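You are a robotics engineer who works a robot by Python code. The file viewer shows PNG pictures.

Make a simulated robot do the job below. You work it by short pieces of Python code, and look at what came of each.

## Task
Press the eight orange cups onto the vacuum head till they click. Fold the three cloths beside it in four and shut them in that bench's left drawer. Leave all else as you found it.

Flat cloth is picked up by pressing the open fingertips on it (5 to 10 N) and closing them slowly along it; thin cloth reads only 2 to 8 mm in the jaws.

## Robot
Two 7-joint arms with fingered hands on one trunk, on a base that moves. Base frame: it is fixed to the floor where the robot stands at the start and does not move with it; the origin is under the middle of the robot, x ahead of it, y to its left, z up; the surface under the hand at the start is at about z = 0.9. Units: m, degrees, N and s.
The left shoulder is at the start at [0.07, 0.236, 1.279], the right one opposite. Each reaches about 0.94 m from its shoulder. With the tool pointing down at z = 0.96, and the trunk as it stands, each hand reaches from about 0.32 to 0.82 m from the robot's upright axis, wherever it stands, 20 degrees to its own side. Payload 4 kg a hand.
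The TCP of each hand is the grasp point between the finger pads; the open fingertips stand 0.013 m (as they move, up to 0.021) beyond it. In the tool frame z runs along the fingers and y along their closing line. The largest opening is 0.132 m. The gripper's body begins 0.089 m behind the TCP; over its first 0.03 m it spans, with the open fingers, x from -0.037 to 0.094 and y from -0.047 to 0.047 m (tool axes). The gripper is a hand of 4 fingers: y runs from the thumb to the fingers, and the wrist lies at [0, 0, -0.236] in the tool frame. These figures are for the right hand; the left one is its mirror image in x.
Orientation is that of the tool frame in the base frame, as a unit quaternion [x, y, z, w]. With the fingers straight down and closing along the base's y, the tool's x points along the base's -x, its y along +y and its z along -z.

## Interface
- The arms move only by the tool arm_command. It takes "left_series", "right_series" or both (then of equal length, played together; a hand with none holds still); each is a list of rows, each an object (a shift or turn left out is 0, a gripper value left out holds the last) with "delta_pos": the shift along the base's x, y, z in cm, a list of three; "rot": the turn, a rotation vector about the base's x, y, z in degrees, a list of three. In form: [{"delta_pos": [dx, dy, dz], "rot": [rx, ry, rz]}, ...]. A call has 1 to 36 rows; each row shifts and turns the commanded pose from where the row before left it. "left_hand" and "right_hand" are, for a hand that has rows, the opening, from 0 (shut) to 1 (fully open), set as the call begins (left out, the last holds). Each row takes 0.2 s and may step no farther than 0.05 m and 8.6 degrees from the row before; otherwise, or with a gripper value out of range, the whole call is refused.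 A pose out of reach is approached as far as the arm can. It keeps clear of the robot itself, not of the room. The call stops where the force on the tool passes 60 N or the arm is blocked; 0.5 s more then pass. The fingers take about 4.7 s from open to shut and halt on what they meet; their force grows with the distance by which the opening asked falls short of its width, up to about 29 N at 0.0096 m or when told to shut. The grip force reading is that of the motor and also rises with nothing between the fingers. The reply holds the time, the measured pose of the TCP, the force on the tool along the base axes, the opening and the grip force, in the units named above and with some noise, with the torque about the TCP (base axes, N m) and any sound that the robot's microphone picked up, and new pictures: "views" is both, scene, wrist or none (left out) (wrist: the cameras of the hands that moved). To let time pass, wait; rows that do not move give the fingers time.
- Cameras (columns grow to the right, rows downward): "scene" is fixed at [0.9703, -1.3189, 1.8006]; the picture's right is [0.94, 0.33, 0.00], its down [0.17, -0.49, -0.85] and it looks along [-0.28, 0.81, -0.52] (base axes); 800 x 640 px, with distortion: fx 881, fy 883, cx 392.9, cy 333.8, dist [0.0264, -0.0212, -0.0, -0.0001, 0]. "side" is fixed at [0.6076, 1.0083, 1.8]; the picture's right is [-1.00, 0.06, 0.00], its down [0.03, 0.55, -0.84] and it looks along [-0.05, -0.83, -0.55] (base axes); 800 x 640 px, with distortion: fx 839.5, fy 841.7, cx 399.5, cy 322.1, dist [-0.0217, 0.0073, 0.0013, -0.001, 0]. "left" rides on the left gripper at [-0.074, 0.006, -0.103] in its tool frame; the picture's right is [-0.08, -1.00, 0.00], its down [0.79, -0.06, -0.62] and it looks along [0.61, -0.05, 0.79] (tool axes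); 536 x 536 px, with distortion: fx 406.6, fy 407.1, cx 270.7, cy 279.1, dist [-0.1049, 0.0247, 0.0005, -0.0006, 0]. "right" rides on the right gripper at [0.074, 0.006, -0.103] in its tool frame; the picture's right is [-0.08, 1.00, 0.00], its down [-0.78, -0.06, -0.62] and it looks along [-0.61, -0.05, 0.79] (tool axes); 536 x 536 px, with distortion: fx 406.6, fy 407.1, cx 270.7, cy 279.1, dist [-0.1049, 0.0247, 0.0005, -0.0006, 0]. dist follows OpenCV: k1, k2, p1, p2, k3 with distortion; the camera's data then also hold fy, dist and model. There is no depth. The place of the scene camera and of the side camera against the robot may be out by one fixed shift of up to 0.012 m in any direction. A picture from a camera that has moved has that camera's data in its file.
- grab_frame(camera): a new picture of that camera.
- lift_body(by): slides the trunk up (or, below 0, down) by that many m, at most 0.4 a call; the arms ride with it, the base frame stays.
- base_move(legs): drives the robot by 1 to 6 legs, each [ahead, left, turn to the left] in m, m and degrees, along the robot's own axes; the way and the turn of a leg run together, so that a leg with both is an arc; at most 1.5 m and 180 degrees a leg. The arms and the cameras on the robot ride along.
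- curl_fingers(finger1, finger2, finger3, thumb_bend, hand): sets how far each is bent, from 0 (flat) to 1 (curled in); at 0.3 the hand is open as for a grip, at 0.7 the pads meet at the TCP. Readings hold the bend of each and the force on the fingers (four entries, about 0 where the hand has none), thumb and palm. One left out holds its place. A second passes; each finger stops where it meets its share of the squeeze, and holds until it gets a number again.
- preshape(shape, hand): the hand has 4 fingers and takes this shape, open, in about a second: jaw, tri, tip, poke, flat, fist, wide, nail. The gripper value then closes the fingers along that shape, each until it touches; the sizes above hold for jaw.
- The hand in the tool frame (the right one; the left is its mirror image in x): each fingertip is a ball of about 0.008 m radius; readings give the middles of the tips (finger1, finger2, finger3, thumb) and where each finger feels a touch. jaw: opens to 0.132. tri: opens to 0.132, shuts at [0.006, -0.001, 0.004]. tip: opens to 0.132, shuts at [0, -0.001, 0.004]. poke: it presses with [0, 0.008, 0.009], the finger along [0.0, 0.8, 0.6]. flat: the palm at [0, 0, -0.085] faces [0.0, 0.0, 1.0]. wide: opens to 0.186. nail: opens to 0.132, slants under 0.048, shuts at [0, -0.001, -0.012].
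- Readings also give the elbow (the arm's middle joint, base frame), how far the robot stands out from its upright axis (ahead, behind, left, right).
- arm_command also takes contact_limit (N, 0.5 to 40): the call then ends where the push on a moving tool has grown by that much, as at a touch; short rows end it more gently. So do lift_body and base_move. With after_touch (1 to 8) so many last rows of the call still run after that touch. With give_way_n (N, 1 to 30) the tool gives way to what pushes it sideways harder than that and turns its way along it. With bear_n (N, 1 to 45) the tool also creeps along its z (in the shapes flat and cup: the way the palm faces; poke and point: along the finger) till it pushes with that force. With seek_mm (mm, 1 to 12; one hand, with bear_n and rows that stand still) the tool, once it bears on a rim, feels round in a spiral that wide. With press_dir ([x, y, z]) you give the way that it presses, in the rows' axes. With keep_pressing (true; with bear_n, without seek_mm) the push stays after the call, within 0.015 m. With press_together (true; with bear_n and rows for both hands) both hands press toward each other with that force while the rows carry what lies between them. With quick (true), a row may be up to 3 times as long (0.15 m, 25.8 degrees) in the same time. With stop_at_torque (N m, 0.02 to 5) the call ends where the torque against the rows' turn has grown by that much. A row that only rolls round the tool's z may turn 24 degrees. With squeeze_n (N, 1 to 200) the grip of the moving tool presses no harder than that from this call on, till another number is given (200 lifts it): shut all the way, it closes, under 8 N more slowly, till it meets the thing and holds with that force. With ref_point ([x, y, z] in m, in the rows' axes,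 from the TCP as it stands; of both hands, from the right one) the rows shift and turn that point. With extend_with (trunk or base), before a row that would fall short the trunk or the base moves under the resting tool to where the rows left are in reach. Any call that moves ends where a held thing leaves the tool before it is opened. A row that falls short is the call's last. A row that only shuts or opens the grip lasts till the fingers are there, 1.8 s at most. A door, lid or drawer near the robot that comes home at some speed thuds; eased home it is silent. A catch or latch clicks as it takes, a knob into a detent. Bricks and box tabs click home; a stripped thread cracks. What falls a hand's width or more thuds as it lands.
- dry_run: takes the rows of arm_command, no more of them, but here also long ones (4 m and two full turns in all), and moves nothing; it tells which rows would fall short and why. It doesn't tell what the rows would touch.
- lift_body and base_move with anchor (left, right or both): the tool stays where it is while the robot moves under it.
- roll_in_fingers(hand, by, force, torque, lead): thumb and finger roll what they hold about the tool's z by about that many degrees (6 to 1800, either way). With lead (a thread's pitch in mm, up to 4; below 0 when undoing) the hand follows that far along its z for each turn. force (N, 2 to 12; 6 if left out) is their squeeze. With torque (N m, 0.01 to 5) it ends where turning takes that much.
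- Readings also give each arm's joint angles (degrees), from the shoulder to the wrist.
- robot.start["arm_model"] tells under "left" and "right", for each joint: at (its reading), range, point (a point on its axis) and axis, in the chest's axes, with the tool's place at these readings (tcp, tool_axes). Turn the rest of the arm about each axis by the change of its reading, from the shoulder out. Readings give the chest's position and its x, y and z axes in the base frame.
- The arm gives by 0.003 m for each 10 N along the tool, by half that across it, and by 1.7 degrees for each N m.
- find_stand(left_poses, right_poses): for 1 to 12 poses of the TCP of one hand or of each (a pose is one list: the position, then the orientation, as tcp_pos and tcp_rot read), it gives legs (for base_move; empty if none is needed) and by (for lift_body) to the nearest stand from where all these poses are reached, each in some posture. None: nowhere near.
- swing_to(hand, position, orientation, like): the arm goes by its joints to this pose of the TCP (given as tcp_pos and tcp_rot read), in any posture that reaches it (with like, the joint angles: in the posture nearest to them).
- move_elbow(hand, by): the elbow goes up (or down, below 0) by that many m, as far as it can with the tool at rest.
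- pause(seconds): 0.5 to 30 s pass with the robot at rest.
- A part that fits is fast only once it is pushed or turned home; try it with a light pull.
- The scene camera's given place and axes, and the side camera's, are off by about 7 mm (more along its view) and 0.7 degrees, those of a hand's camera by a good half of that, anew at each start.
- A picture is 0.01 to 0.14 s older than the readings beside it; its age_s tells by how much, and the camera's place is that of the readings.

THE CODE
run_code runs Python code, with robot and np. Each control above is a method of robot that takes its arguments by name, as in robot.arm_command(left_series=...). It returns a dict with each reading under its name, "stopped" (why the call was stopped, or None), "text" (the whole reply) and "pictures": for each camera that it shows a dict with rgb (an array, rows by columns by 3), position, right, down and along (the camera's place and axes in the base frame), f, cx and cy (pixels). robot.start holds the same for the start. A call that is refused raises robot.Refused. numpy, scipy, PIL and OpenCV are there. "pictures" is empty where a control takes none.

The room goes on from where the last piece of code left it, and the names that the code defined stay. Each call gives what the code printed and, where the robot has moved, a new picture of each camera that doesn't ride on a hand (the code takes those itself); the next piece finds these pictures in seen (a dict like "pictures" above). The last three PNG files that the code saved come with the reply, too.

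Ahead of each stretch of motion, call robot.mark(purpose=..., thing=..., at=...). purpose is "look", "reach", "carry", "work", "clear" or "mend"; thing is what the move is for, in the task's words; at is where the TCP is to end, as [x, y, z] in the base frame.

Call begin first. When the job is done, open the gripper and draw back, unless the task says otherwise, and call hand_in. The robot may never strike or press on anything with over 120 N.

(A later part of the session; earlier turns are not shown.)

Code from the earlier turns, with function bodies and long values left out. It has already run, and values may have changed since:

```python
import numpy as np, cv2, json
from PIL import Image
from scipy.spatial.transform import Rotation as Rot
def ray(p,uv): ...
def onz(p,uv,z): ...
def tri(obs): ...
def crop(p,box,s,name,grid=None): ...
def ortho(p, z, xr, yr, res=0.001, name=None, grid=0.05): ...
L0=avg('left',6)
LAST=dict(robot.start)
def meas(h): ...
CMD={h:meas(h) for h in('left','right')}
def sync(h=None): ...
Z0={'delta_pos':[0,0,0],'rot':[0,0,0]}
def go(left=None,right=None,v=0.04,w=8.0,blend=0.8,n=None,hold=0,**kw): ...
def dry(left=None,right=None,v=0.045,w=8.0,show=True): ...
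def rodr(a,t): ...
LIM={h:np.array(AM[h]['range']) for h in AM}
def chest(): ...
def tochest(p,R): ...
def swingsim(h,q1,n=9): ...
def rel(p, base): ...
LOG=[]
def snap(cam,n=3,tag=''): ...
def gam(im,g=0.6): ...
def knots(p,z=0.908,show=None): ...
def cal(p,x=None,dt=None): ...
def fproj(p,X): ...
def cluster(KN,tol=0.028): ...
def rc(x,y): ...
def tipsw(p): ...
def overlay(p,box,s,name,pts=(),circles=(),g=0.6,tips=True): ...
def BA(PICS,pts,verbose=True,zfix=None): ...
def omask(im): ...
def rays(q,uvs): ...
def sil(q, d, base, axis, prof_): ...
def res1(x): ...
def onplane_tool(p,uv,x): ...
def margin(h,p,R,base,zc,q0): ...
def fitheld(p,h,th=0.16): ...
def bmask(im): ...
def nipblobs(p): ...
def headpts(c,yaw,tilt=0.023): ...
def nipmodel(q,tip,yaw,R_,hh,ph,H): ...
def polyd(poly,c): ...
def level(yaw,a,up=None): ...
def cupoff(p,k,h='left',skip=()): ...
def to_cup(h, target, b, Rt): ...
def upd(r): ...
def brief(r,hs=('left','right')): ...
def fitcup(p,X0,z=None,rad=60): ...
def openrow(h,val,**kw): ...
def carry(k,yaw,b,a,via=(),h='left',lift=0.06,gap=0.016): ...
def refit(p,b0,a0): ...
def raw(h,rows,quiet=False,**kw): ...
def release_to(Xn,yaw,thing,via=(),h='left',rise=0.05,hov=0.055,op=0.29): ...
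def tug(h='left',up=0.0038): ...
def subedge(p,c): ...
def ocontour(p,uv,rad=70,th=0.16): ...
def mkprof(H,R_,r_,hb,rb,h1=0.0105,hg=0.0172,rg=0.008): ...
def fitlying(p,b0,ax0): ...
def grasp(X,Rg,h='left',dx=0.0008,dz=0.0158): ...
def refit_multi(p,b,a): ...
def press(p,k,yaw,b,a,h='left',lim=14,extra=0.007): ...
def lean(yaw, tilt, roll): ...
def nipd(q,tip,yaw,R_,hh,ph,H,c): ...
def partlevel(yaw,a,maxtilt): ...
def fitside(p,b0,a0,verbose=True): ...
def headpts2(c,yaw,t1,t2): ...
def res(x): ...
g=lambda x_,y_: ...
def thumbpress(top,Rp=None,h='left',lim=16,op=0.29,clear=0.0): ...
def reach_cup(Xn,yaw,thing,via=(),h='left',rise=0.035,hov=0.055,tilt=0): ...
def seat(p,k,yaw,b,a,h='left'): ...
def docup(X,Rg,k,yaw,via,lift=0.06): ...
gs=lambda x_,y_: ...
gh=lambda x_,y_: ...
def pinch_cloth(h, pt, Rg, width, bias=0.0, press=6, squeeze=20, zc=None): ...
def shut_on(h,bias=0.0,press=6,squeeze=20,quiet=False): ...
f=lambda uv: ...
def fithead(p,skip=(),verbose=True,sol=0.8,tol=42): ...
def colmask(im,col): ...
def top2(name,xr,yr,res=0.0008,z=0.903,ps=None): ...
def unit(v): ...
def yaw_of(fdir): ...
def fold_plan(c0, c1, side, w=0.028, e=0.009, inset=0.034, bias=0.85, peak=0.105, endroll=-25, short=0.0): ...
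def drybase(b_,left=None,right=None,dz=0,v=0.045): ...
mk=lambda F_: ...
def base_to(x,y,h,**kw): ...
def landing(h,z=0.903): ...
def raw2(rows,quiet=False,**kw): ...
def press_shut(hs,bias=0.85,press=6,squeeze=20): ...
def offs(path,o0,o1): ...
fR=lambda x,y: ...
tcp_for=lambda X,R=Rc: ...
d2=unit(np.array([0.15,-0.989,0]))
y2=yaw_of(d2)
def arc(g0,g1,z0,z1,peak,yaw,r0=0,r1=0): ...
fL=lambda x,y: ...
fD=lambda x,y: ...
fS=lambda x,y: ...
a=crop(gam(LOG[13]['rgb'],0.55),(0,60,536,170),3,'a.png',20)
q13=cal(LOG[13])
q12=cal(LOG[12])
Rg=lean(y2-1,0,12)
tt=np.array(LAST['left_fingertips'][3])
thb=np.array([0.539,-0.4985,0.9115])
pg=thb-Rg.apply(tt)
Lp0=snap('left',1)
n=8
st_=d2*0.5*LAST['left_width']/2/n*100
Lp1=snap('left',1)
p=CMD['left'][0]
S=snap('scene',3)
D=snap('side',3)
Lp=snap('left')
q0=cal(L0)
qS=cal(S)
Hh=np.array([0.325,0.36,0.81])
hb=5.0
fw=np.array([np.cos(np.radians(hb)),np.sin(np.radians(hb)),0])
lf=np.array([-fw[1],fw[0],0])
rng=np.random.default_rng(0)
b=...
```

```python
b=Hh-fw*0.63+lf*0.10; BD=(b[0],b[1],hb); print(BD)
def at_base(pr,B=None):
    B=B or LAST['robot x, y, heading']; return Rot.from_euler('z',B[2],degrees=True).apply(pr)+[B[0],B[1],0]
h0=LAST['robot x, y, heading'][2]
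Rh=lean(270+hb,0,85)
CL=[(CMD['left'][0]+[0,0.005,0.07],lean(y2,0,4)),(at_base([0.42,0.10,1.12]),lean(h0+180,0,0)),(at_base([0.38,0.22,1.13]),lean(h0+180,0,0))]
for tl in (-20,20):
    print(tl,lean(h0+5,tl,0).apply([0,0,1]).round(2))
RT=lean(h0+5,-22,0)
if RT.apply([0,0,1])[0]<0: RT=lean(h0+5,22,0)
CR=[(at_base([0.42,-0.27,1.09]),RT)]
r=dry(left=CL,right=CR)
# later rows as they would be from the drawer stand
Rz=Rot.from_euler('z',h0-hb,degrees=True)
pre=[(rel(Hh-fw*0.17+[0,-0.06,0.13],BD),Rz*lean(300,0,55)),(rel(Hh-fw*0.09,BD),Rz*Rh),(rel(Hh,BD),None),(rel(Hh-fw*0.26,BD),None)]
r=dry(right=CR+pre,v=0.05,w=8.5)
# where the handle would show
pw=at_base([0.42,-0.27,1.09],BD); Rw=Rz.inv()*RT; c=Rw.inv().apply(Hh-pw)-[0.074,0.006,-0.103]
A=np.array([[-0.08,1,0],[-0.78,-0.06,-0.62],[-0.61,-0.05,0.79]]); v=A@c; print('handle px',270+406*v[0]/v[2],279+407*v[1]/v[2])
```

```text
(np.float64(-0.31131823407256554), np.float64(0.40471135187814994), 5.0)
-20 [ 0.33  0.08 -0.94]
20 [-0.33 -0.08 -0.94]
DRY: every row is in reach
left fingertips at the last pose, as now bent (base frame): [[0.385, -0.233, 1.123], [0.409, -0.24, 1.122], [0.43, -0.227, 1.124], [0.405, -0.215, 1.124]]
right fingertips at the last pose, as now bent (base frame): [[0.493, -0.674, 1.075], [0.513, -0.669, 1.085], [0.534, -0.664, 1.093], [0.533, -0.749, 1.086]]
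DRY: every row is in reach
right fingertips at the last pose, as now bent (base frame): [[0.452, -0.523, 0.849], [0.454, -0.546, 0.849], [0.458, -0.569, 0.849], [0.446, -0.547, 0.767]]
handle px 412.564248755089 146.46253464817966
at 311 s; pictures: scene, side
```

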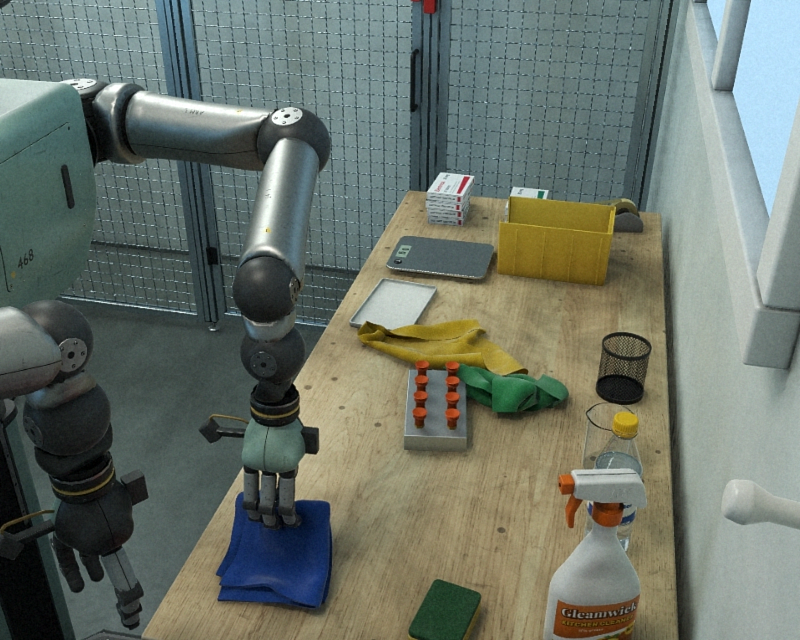

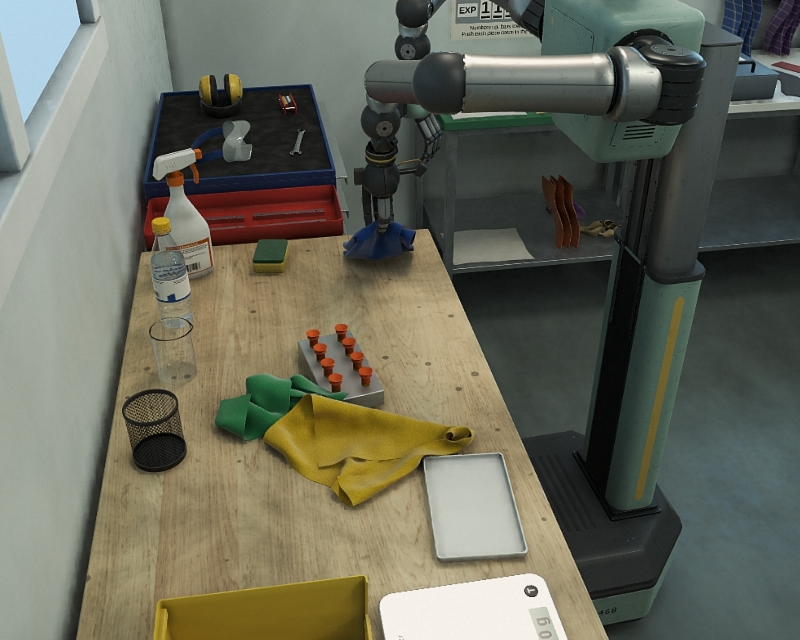

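```python
robot.mark(purpose='carry',thing='folded blue cloth to the left drawer',at=list(at_base([0.38,0.22,1.13],BD).round(3)))
r=go(left=CL,right=CR,v=0.03,w=6,right_hand=0.05/0.132)
S=snap('scene',2)
r=base_to(*BD)
Rp=snap('right',4); Lp=snap('left',3); RP1=Rp
Image.fromarray(np.hstack([overlay(Lp,(0,0,536,536),1.7,None,g=0.6),overlay(Rp,(0,0,536,536),1.7,None,g=0.6,pts=[Hh])])).save('a.png')
crop(gam(S['rgb'],0.7),(200,220,420,480),3,'b.png'); print(LAST['left_width'])
```

```text
left pos [ 0.4071 -0.2264  1.1283] err mm [ 1.  -2.1  1.7] dR 0.3 F [0.1, -0.2, -0.5] w 0.0048 g 20.1 ff [0.0, 0.0, 0.0, 0.0, 0.0, 0.1] q [125, 50, -116, 138, -75, 15, 84]
right pos [ 0.5225 -0.7064  1.0897] err mm [-1.5 -0.6  0.3] dR 0.6 F [0.7, 3.1, 0.1] w 0.0495 g 0.0 ff [0.1, 0.0, 0.0, 0.1, 0.1, 0.0] q [90, 69, -87, 144, -84, -18, 68]
  t 314.8 stopped None 
base [-0.3146, 0.3622, 7.2] None
0.0048
at 321 s; pictures: scene, side, a.png, b.png
```

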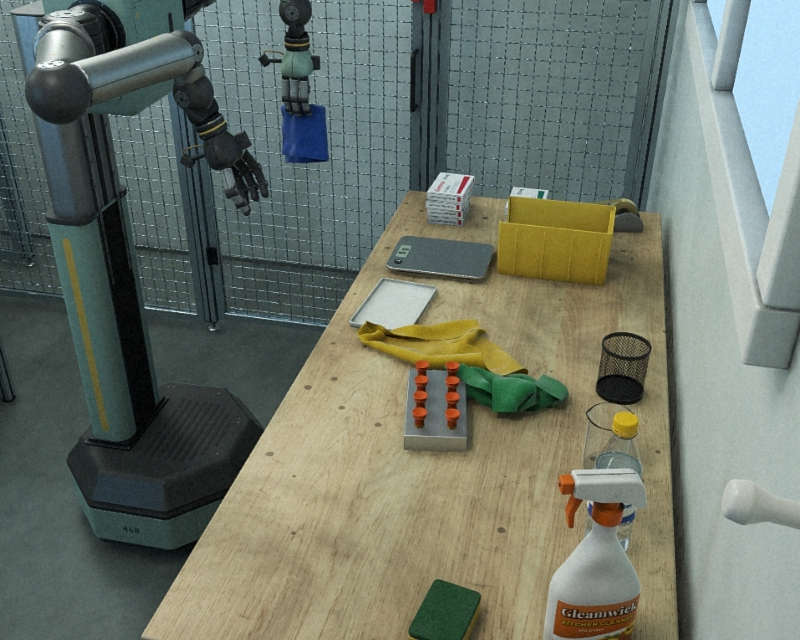

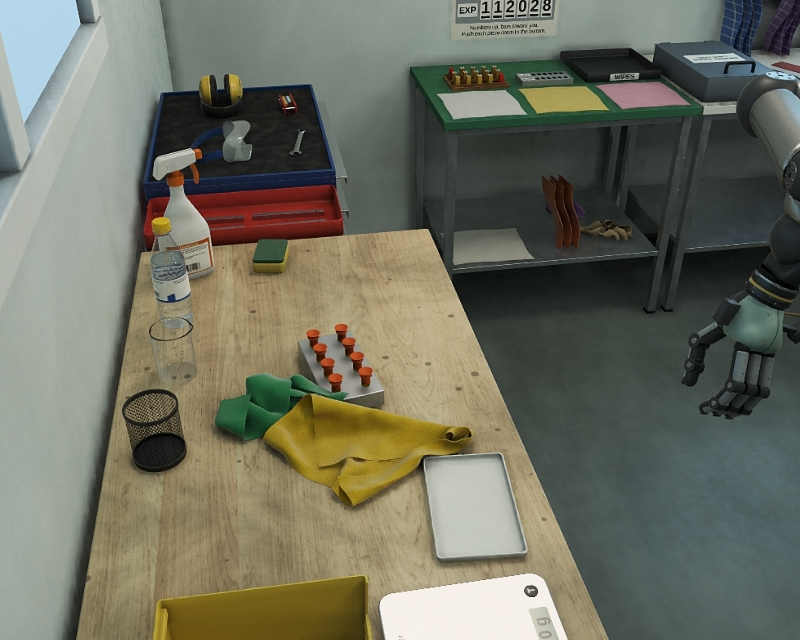

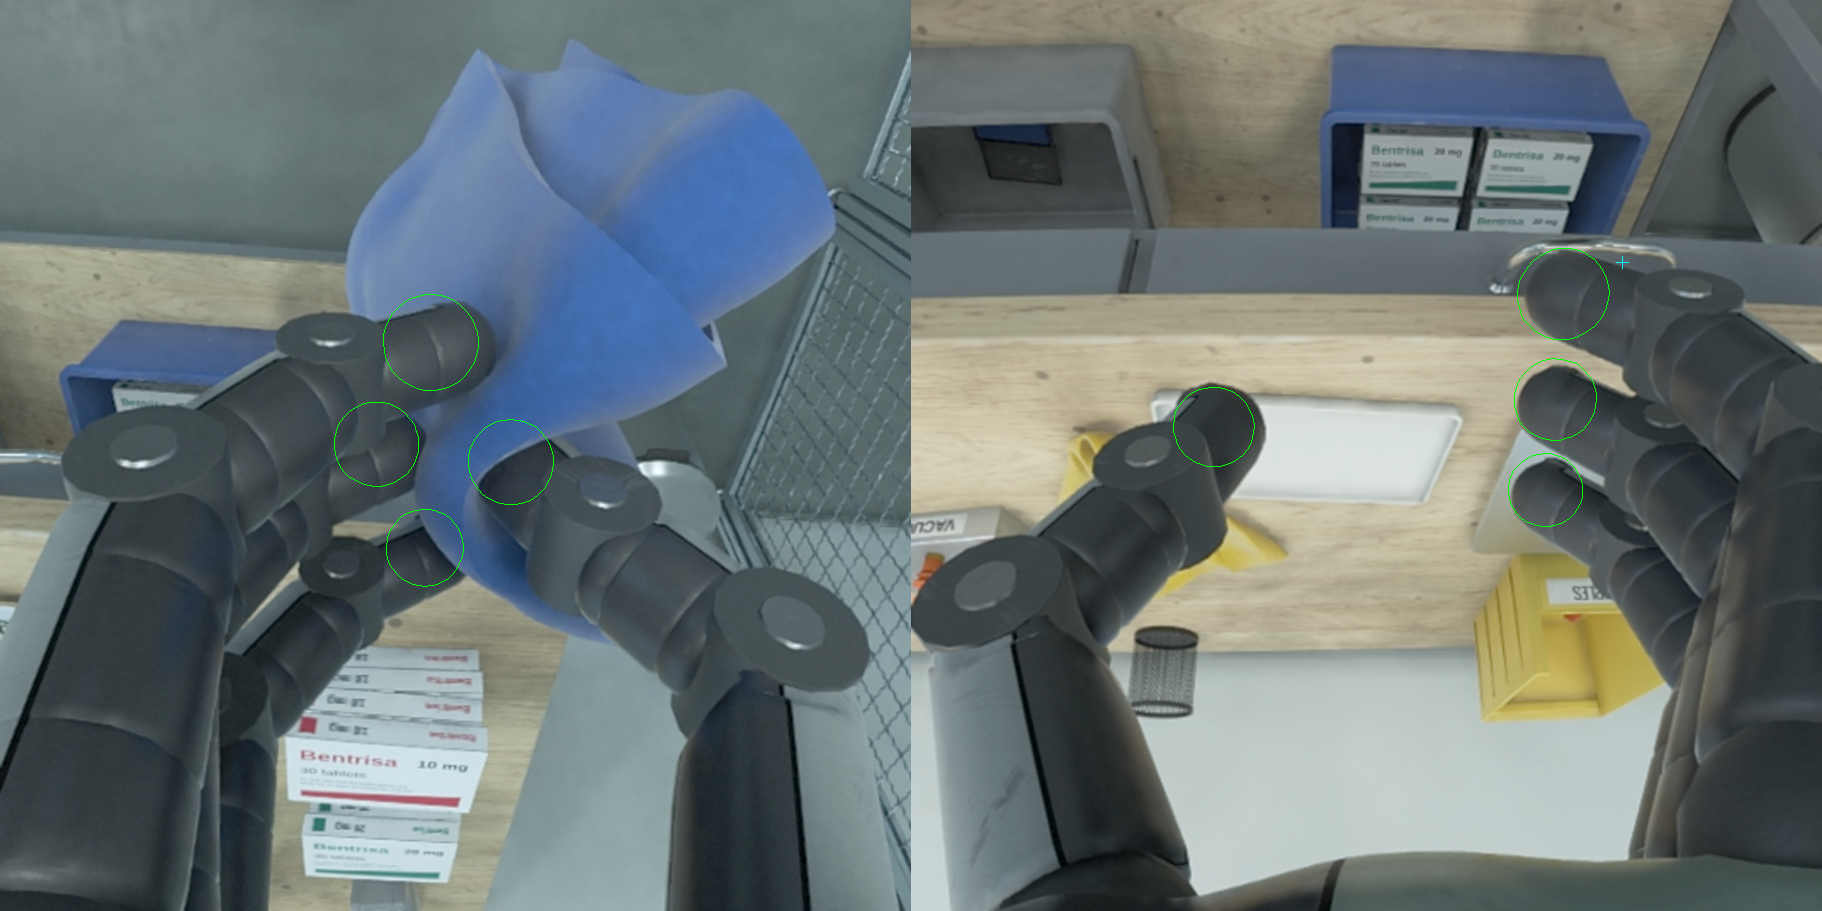

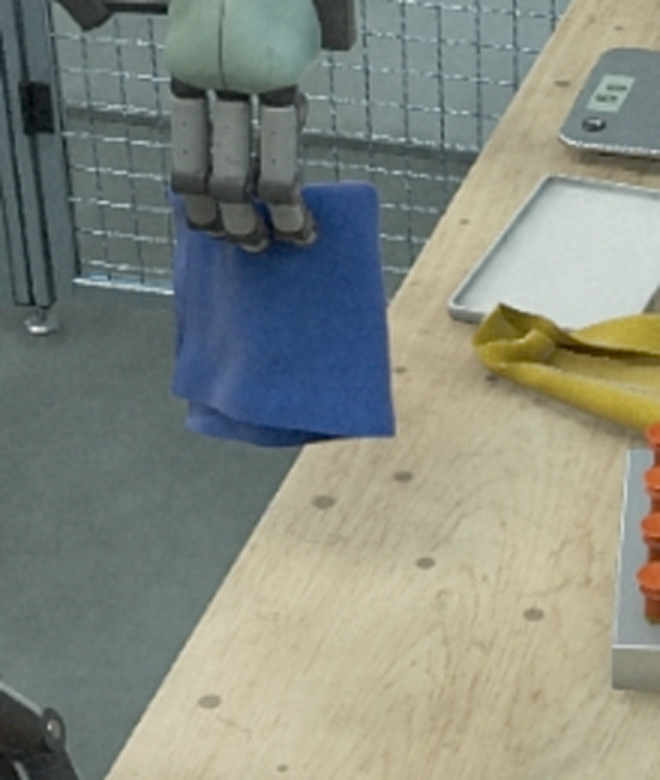

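```python
a=crop(gam(Rp['rgb'],0.6),(320,120,480,210),6,'a.png',10); b=crop(gam(Lp['rgb'],0.6),(0,240,160,330),6,'b.png',10)
Image.fromarray(np.hstack([a,b])).save('a.png')
crop(gam(Rp['rgb'],0.6),(90,120,250,210),6,'b.png',10)
qR=cal(Rp); qL=cal(Lp)
print('bend',tri([(qR,(368,146)),(q13,(478,115))]))
for uv in [(60,176),(140,174),(300,175),(500,179)]: print('under edge',[onz(qR,uv,z).round(3).tolist() for z in (0.87,0.86)])
for uv in [(60,201),(300,197)]: print('top edge',onz(qR,uv,0.901).round(3))
```

```text
bend (array([0.32901197, 0.30679673, 0.80673819]), [0.0081, 0.0081])
under edge [[0.348, -0.029, 0.87], [0.358, -0.035, 0.86]]
under edge [[0.337, 0.052, 0.87], [0.347, 0.05, 0.86]]
under edge [[0.319, 0.212, 0.87], [0.329, 0.215, 0.86]]
under edge [[0.292, 0.426, 0.87], [0.301, 0.437, 0.86]]
top edge [ 0.349 -0.022  0.901]
top edge [0.317 0.21  0.901]
at 321 s; pictures: a.png, b.png
```

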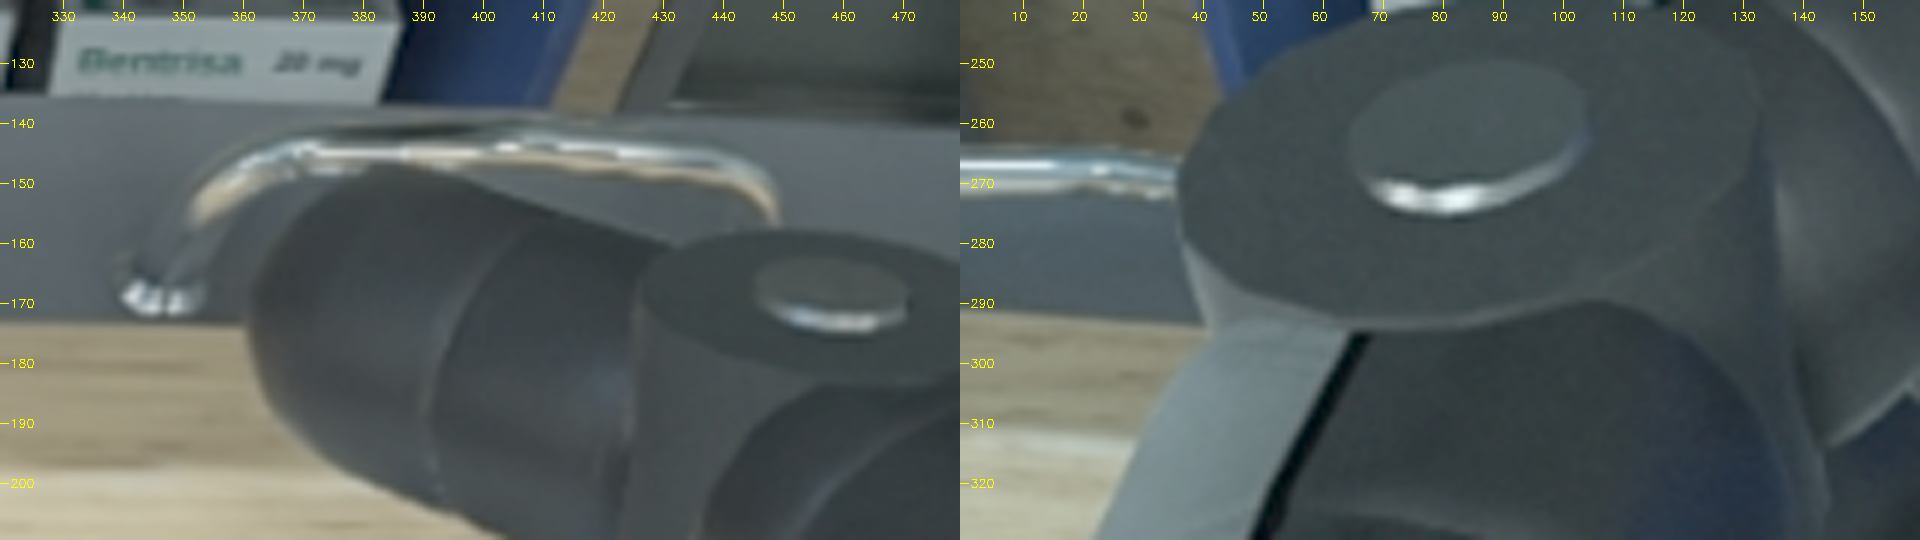

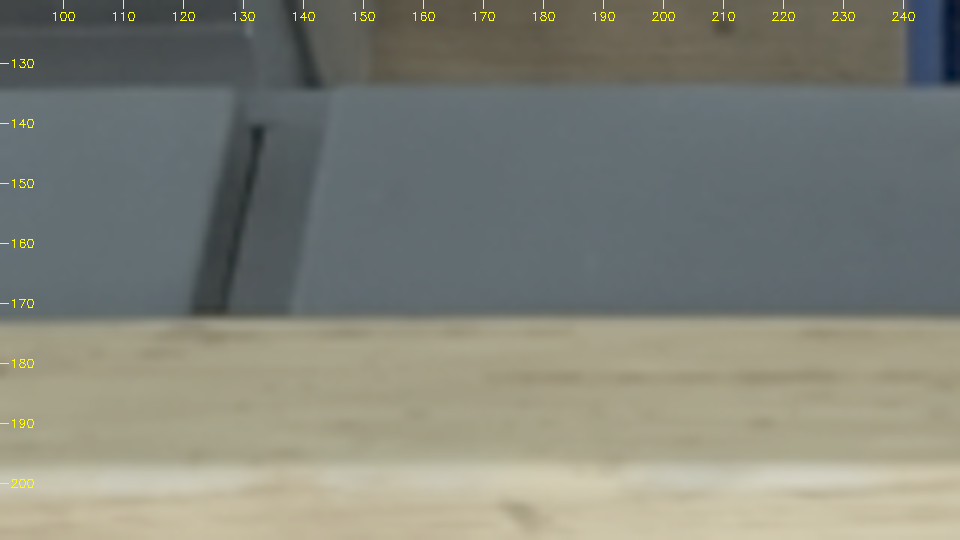

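```python
S=snap('scene',4);D=snap('side',4)
T=[]
for h in ('left','right'):
    P_,R_=meas(h); T+=list(P_+R_.apply(np.array(LAST[h+'_fingertips'])))
a=overlay(S,(200,70,340,230),5,None,pts=T,tips=False); b=overlay(D,(660,290,800,450),5,None,pts=T,tips=False)
Image.fromarray(np.hstack([a,b])).save('a.png')
qS=cal(S); qD=cal(D)
for uv in [(408,190),(352,285),(263,433),(142,636)]: print('S edge',onz(qS,uv,0.901).round(3))
for uv in [(428,229),(520,440),(608,638)]: print('D edge',onz(qD,uv,0.901).round(3))
Image.fromarray(np.hstack([ortho(dict(cal(p_),rgb=gam(p_['rgb'],0.7)),0.901,(0.25,0.65),(-0.2,0.7),0.001,None,0.05) for p_ in (S,Rp)])).save('b.png')
Image.fromarray(np.hstack([ortho(dict(cal(p_),rgb=gam(p_['rgb'],0.7)),0.901,(0.25,0.65),(-0.2,0.7),0.001,None,0.05) for p_ in (D,Lp)])).save('c.png')
```

```text
S edge [0.27  0.77  0.901]
S edge [0.328 0.223 0.901]
S edge [ 0.382 -0.305  0.901]
S edge [ 0.426 -0.724  0.901]
D edge [ 0.424 -0.719  0.901]
D edge [0.349 0.022 0.901]
D edge [0.309 0.392 0.901]
at 321 s; pictures: a.png, b.png, c.png
```

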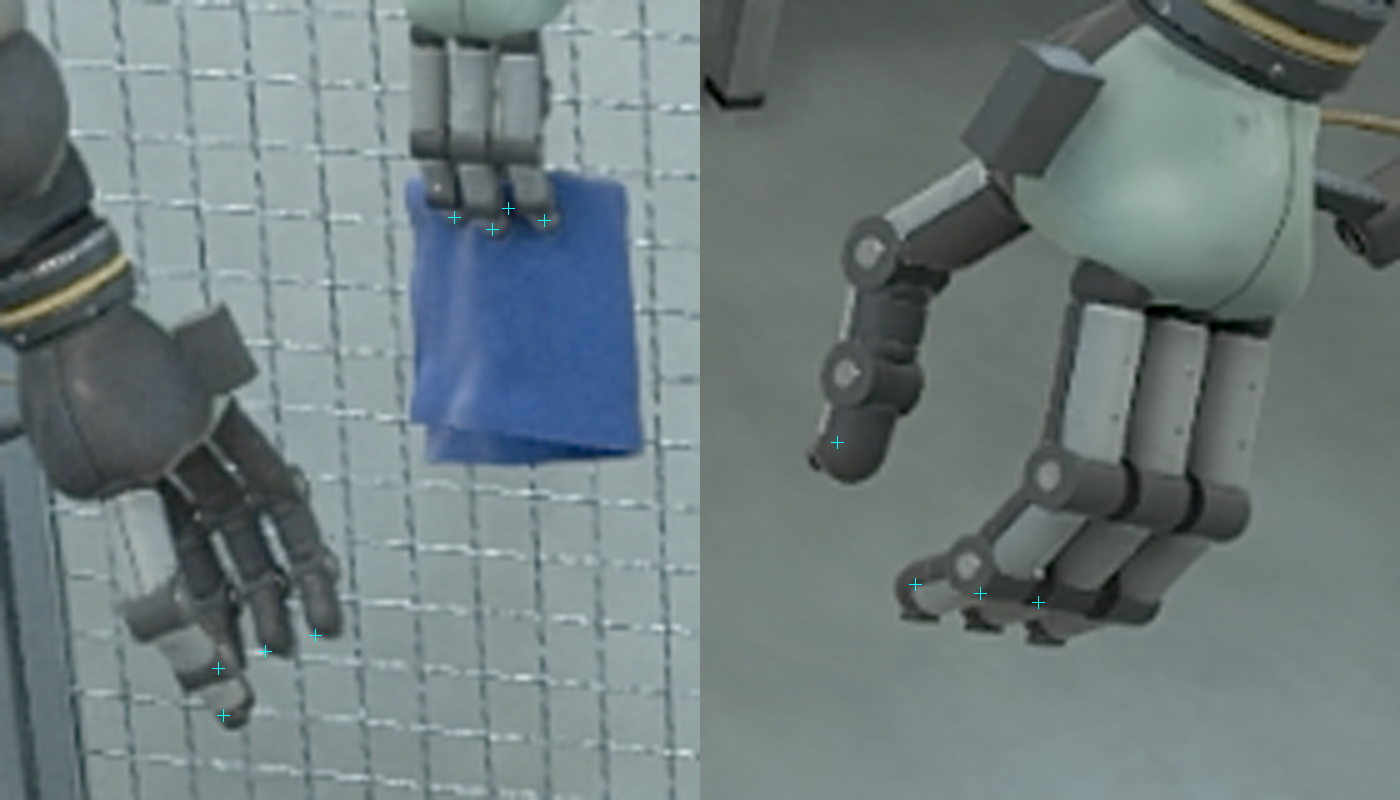

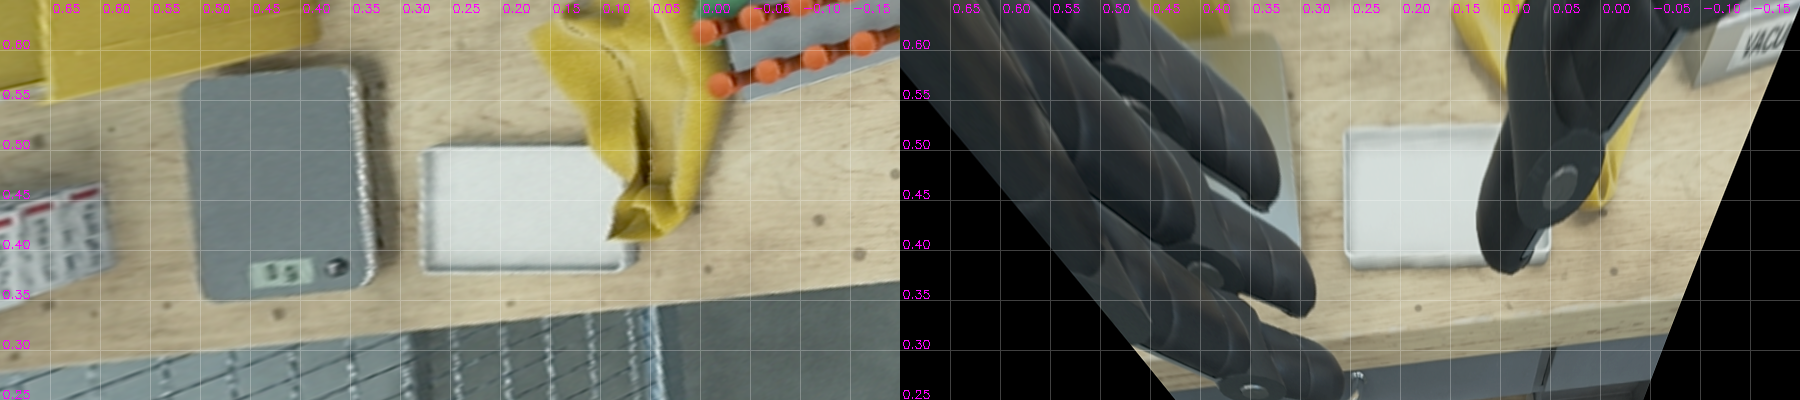

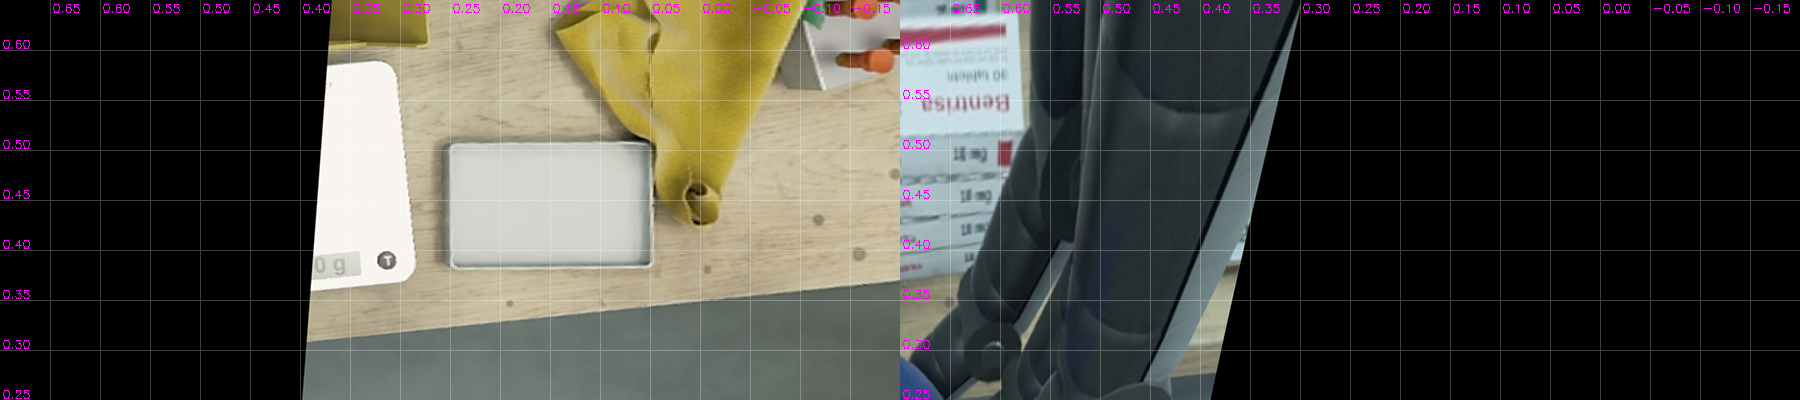

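```python
hb=6.0; fw=np.array([np.cos(np.radians(hb)),np.sin(np.radians(hb)),0]); lf=np.array([-fw[1],fw[0],0])
print([onz(qR,uv,0.805).round(3).tolist() for uv in [(346,166),(368,146),(400,144),(440,149)]])
Hh=np.array([0.323,0.352,0.805]); Rh=lean(270+hb,0,87)
pre=[(Hh-fw*0.16+[0,-0.07,0.13],lean(305,0,52)),(Hh-fw*0.115+[0,-0.01,0.02],lean(280,0,80)),(Hh-fw*0.085,Rh)]
r=dry(right=pre+[(Hh+fw*0.006,None),(Hh-fw*0.27,None)],v=0.05,w=8.5); assert 'every row' in r['text']
robot.mark(purpose='reach',thing="handle of the bench's left drawer",at=list(Hh.round(3)))
r=go(right=pre,v=0.035,w=7.5,right_hand=0.04/0.132)
Rp=snap('right',4); RP2=Rp
overlay(Rp,(0,0,536,536),1.9,'a.png',g=0.6,pts=[Hh,Hh+lf*0.04,Hh-lf*0.04])
```

```text
[[0.361, 0.283, 0.805], [0.327, 0.299, 0.805], [0.318, 0.335, 0.805], [0.317, 0.386, 0.805]]
DRY: every row is in reach
right fingertips at the last pose, as now bent (base frame): [[0.058, 0.347, 0.838], [0.06, 0.324, 0.838], [0.063, 0.301, 0.838], [0.056, 0.324, 0.771]]
right pos [0.2375 0.3457 0.8059] err mm [ 1.  -2.6 -0.9] dR 0.2 F [-0.7, 4.5, 1.4] w 0.0402 g 0.0 ff [0.1, 0.0, 0.0, 0.0, 0.0, 0.0] q [13, 7, -83, 47, 73, -7, 50]
  t 325.5 stopped None
at 326 s; pictures: scene, side, a.png
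```

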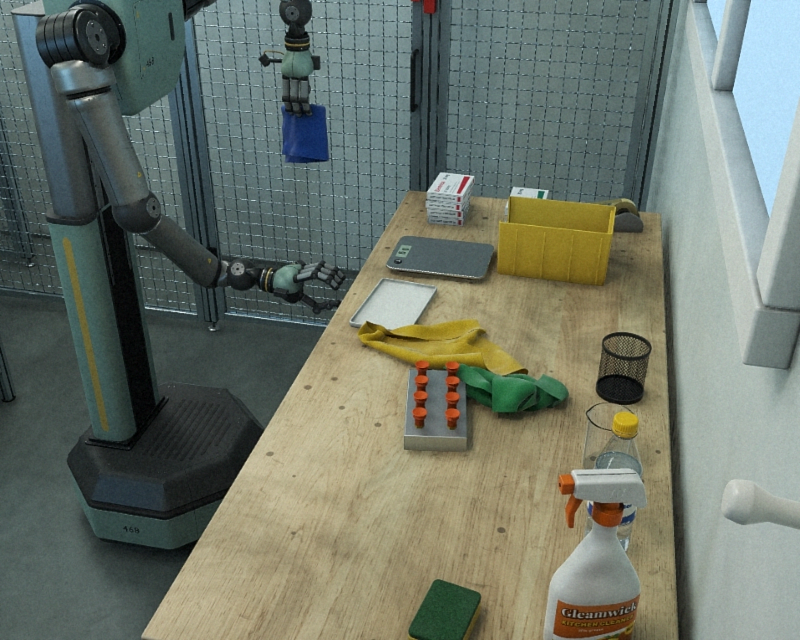

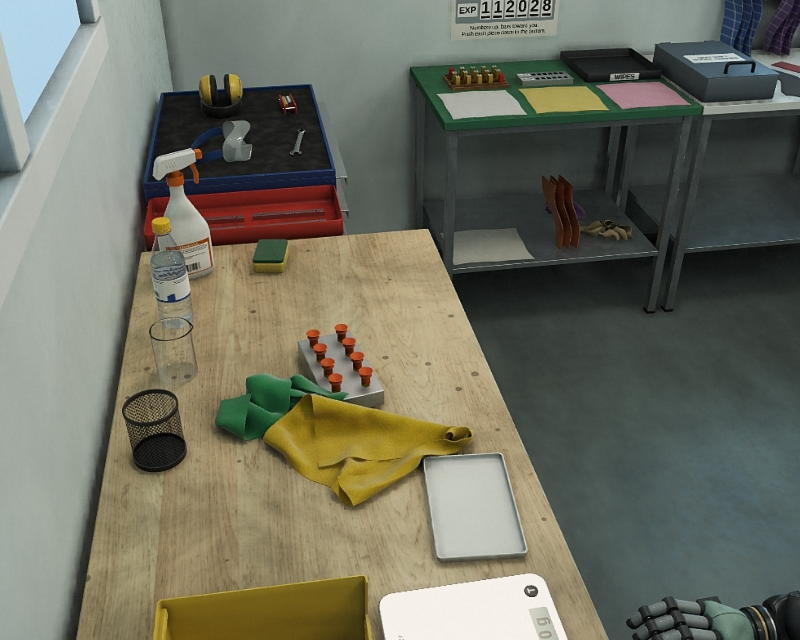

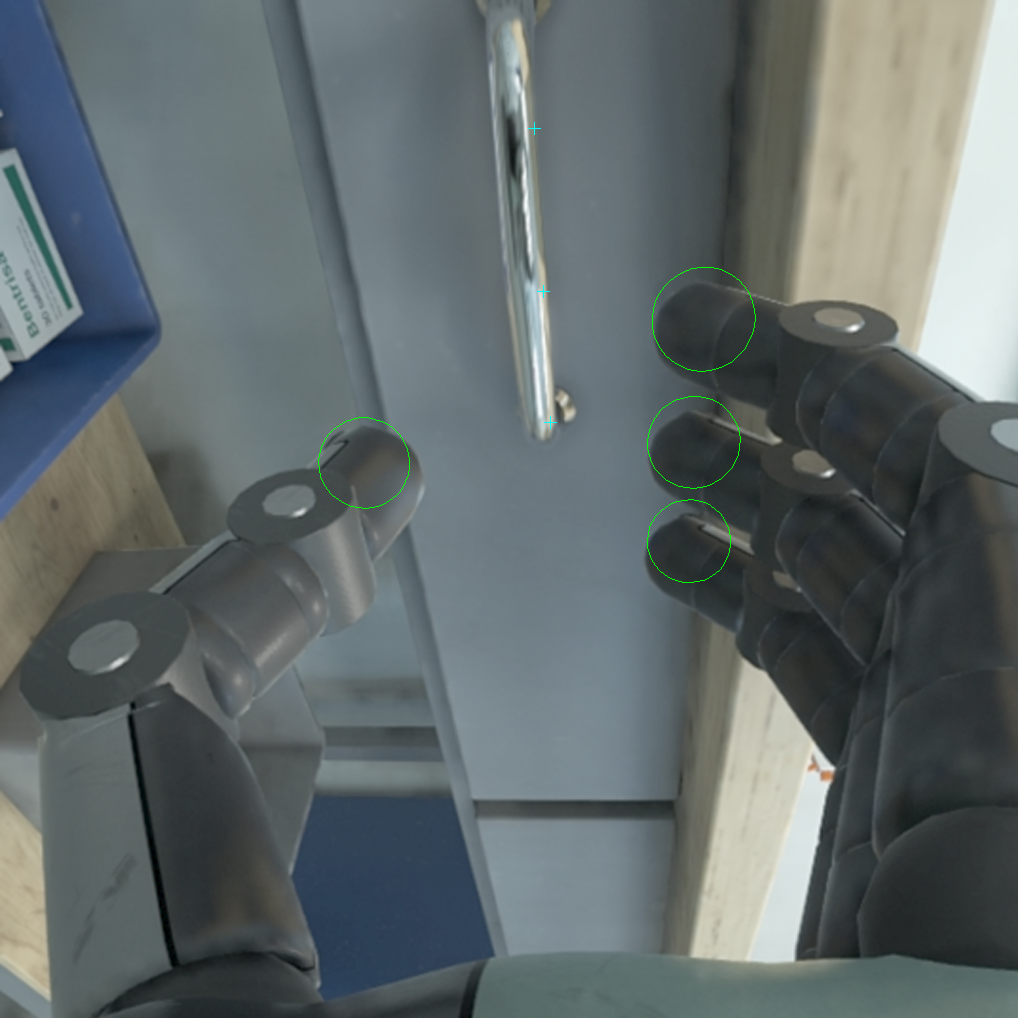

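```python
q1=cal(RP1); q2=cal(RP2); f2=lambda x,y:((x+.5)/1.9-.5,(y+.5)/1.9-.5)
print('foot R',tri([(q1,(346,166)),(q2,f2(556,408))]))
def plane(q,a,b):
    o,d1=ray(q,a); _,d2_=ray(q,b); n=unit(np.cross(d1,d2_)); return o,n
o,n=plane(q2,f2(520,200),f2(533,330))
for uv in [(368,146),(385,144),(400,144),(420,145),(440,149)]:
    o1,d1=ray(q1,uv); print('bar',(o1+d1*((o-o1)@n)/(d1@n)).round(4))
def onfront(q,uv,X0):
    o,d=ray(q,uv); return o+d*((X0-o)@fw)/(d@fw)
X0=tri([(q1,(346,166)),(q2,f2(556,408))])[0]
print('foot L',onfront(q2,f2(513,5),X0).round(3))
print('front inner bottom',tri([(q1,(145,134)),(q2,f2(473,799))]),'inner top',onfront(q2,f2(678,799),X0).round(3),'bottom',onfront(q2,f2(340,210),X0).round(3),'top',onfront(q2,f2(728,150),X0).round(3))
```

```text
foot R (array([0.37090339, 0.29137438, 0.80129914]), [0.0069, 0.0069])
bar [0.3282 0.2995 0.8033]
bar [0.3225 0.3184 0.8029]
bar [0.3202 0.3363 0.8023]
bar [0.3185 0.3612 0.8014]
bar [0.3214 0.3893 0.8   ]
foot L [0.357 0.419 0.8  ]
front inner bottom (array([0.40224225, 0.03608832, 0.74453366]), [0.0059, 0.0059]) inner top [0.396 0.053 0.864] bottom [0.363 0.369 0.743] top [0.362 0.38  0.858]
at 326 s; pictures: none, as the robot has not moved
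```

```python
Hh=np.array([0.319,0.355,0.802]); 
r=go(right=[(Hh-fw*0.04+[0,-0.002,-0.001],Rh),(Hh+fw*0.005+[0,-0.002,-0.001],Rh)],v=0.022,right_hand=0.03/0.132)
r=raw('right',[Z0],right_hand=0.0,squeeze_n=25)
Rp0=snap('right',2)
robot.mark(purpose='work',thing="pull the bench's left drawer open",at=list((Hh-fw*0.28).round(3)))
H0=CMD['right'][0].copy()
r=go(right=[(H0-fw*0.20,None)],v=0.016,give_way_n=10)
Rp=snap('right',2); Lp=snap('left',2)
Image.fromarray(np.hstack([overlay(q_,(0,0,536,536),1.2,None,g=0.7) for q_ in (Rp0,Rp,Lp)])).save('a.png')
```

```text
right pos [0.3233 0.356  0.8004] err mm [ 0.7 -2.5  0.6] dR 0.2 F [-0.7, 4.7, 1.6] w 0.0306 g 0.1 ff [0.1, 0.1, 0.0, 0.1, 0.1, 0.0] q [21, -6, -72, 19, 63, 4, 60]
  t 327.7 stopped None 
right pos [0.3235 0.3558 0.8007] err mm [ 0.5 -2.3  0.3] dR 0.3 F [-1.0, 7.2, -0.9] w 0.0075 g 25.5 ff [6.7, 7.0, 6.9, 0.0, 26.0, 0.0] q [21, -4, -74, 23, 63, 2, 59]
  t 330.3 stopped None 
right pos [0.2995 0.3501 0.8029] err mm [-174.4  -17.5   -1.9] dR 0.3 F [0.3, -0.4, 0.5] w 0.0 g 1.6 ff [0.0, 0.1, 0.0, 0.0, 0.1, 0.0] q [18, 1, -76, 34, 66, -2, 54]
  t 332.1 stopped stopped in row 4 (right hand): the held thing left the tool; the commanded pose is now the measured one stopped in row 4 (right hand): the held thing left the tool; the commanded pose is now the measured one
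at 333 s; pictures: scene, side, a.png
```

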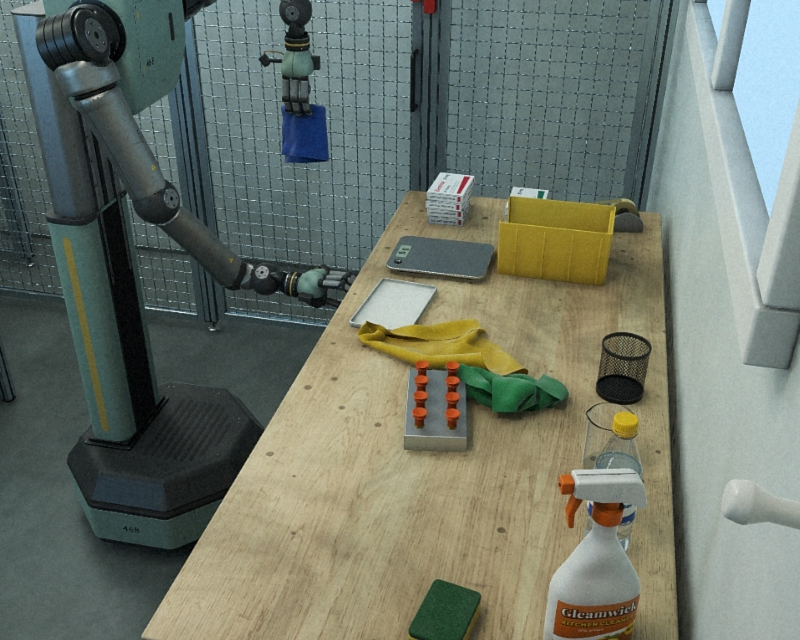

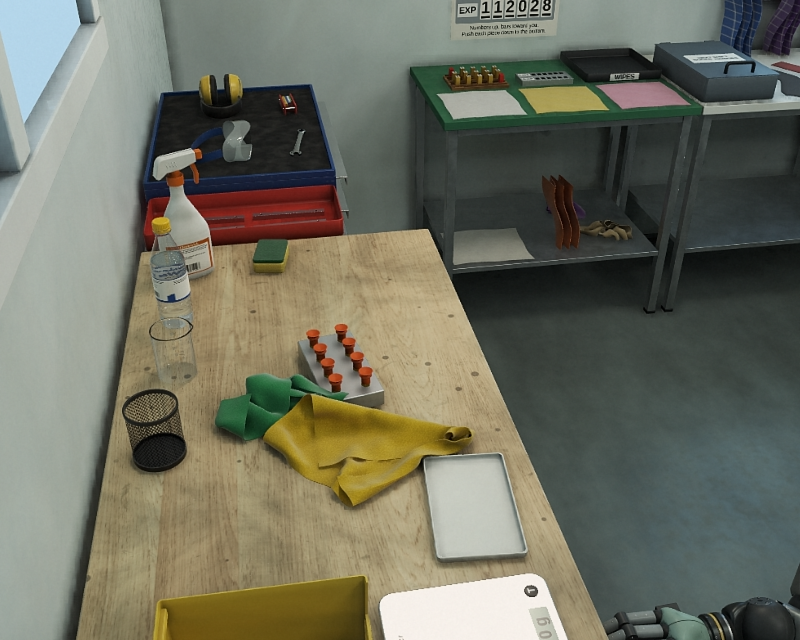

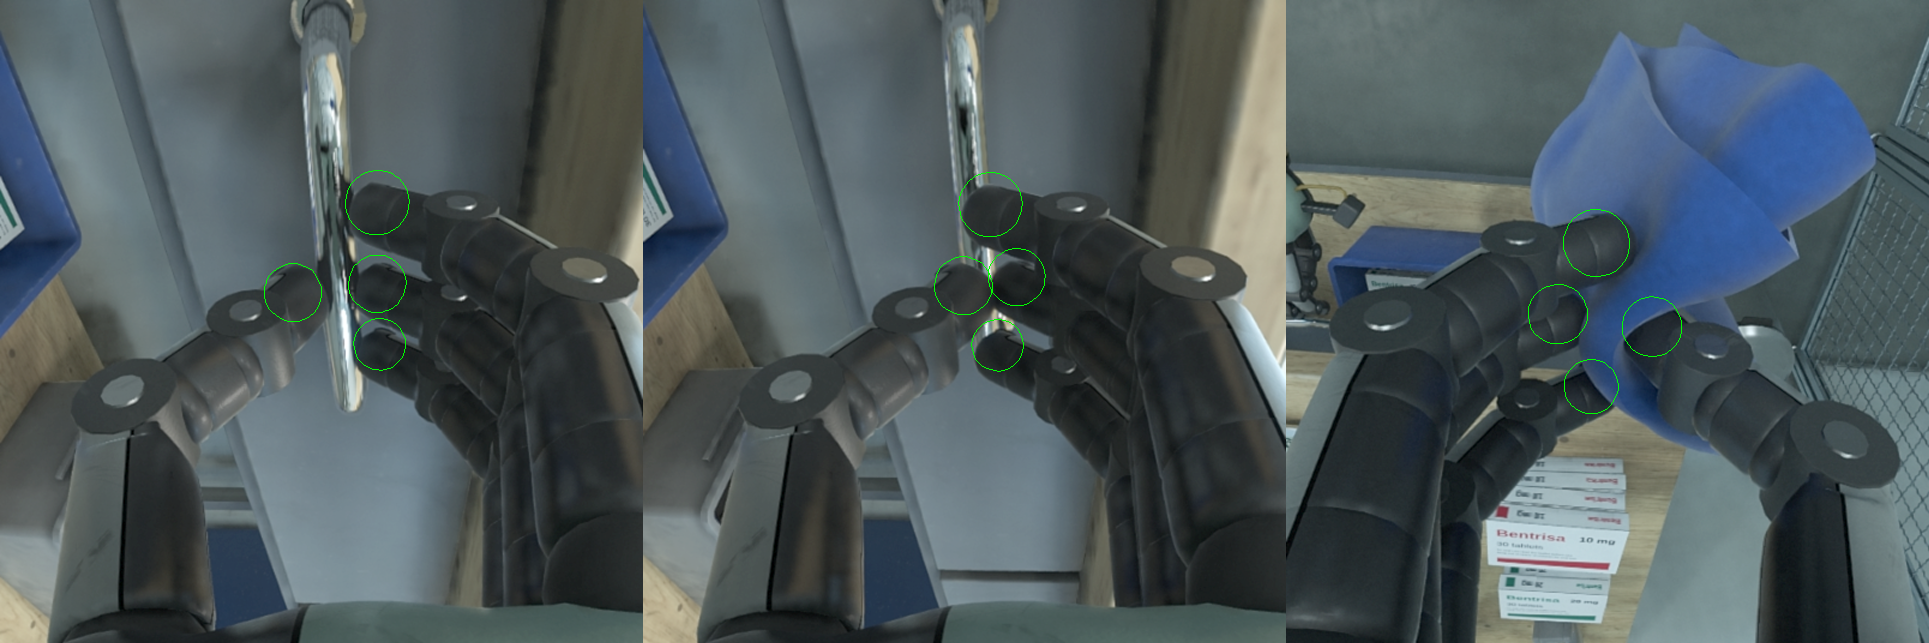

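```python
q3=cal(Rp0); q4=cal(Rp); f3=lambda x,y:((x+.5)/1.2-.5,(y+.5)/1.2-.5)
print('foot L',tri([(q2,f2(513,0)),(q3,f3(328,18)),(q4,f3(967-643,0))]))
print('bend R (silhouette end)',tri([(q2,f2(541,441)),(q3,f3(348,412))]))
def wid(q,a,b): 
    d1=ray(q,a)[1]; d2_=ray(q,b)[1]; return np.arccos(d1@d2_)
a=crop(gam(Rp0['rgb'],0.7),(200,0,400,360),3,'a.png',20); b=crop(gam(Rp['rgb'],0.7),(200,0,400,360),3,'a.png',20)
Image.fromarray(np.hstack([a,b])).save('a.png')
sync('right'); Rh2=lean(270+hb,0,90)
r=dry(right=[(np.array([0.341,0.357,0.8015]),Rh2)],v=0.01); print(LAST['chest position'])
```

```text
foot L (array([0.39954579, 0.42310696, 0.79770416]), [0.0006, 0.0002, 0.0004])
bend R (silhouette end) (array([0.33708154, 0.30132663, 0.80136132]), [0.0003, 0.0003])
DRY: every row is in reach
right fingertips at the last pose, as now bent (base frame): [[0.343, 0.38, 0.803], [0.346, 0.357, 0.811], [0.348, 0.334, 0.803], [0.343, 0.357, 0.796]]
[-0.3133, 0.3672, 1.3769]
at 335 s; pictures: scene, side, a.png
```

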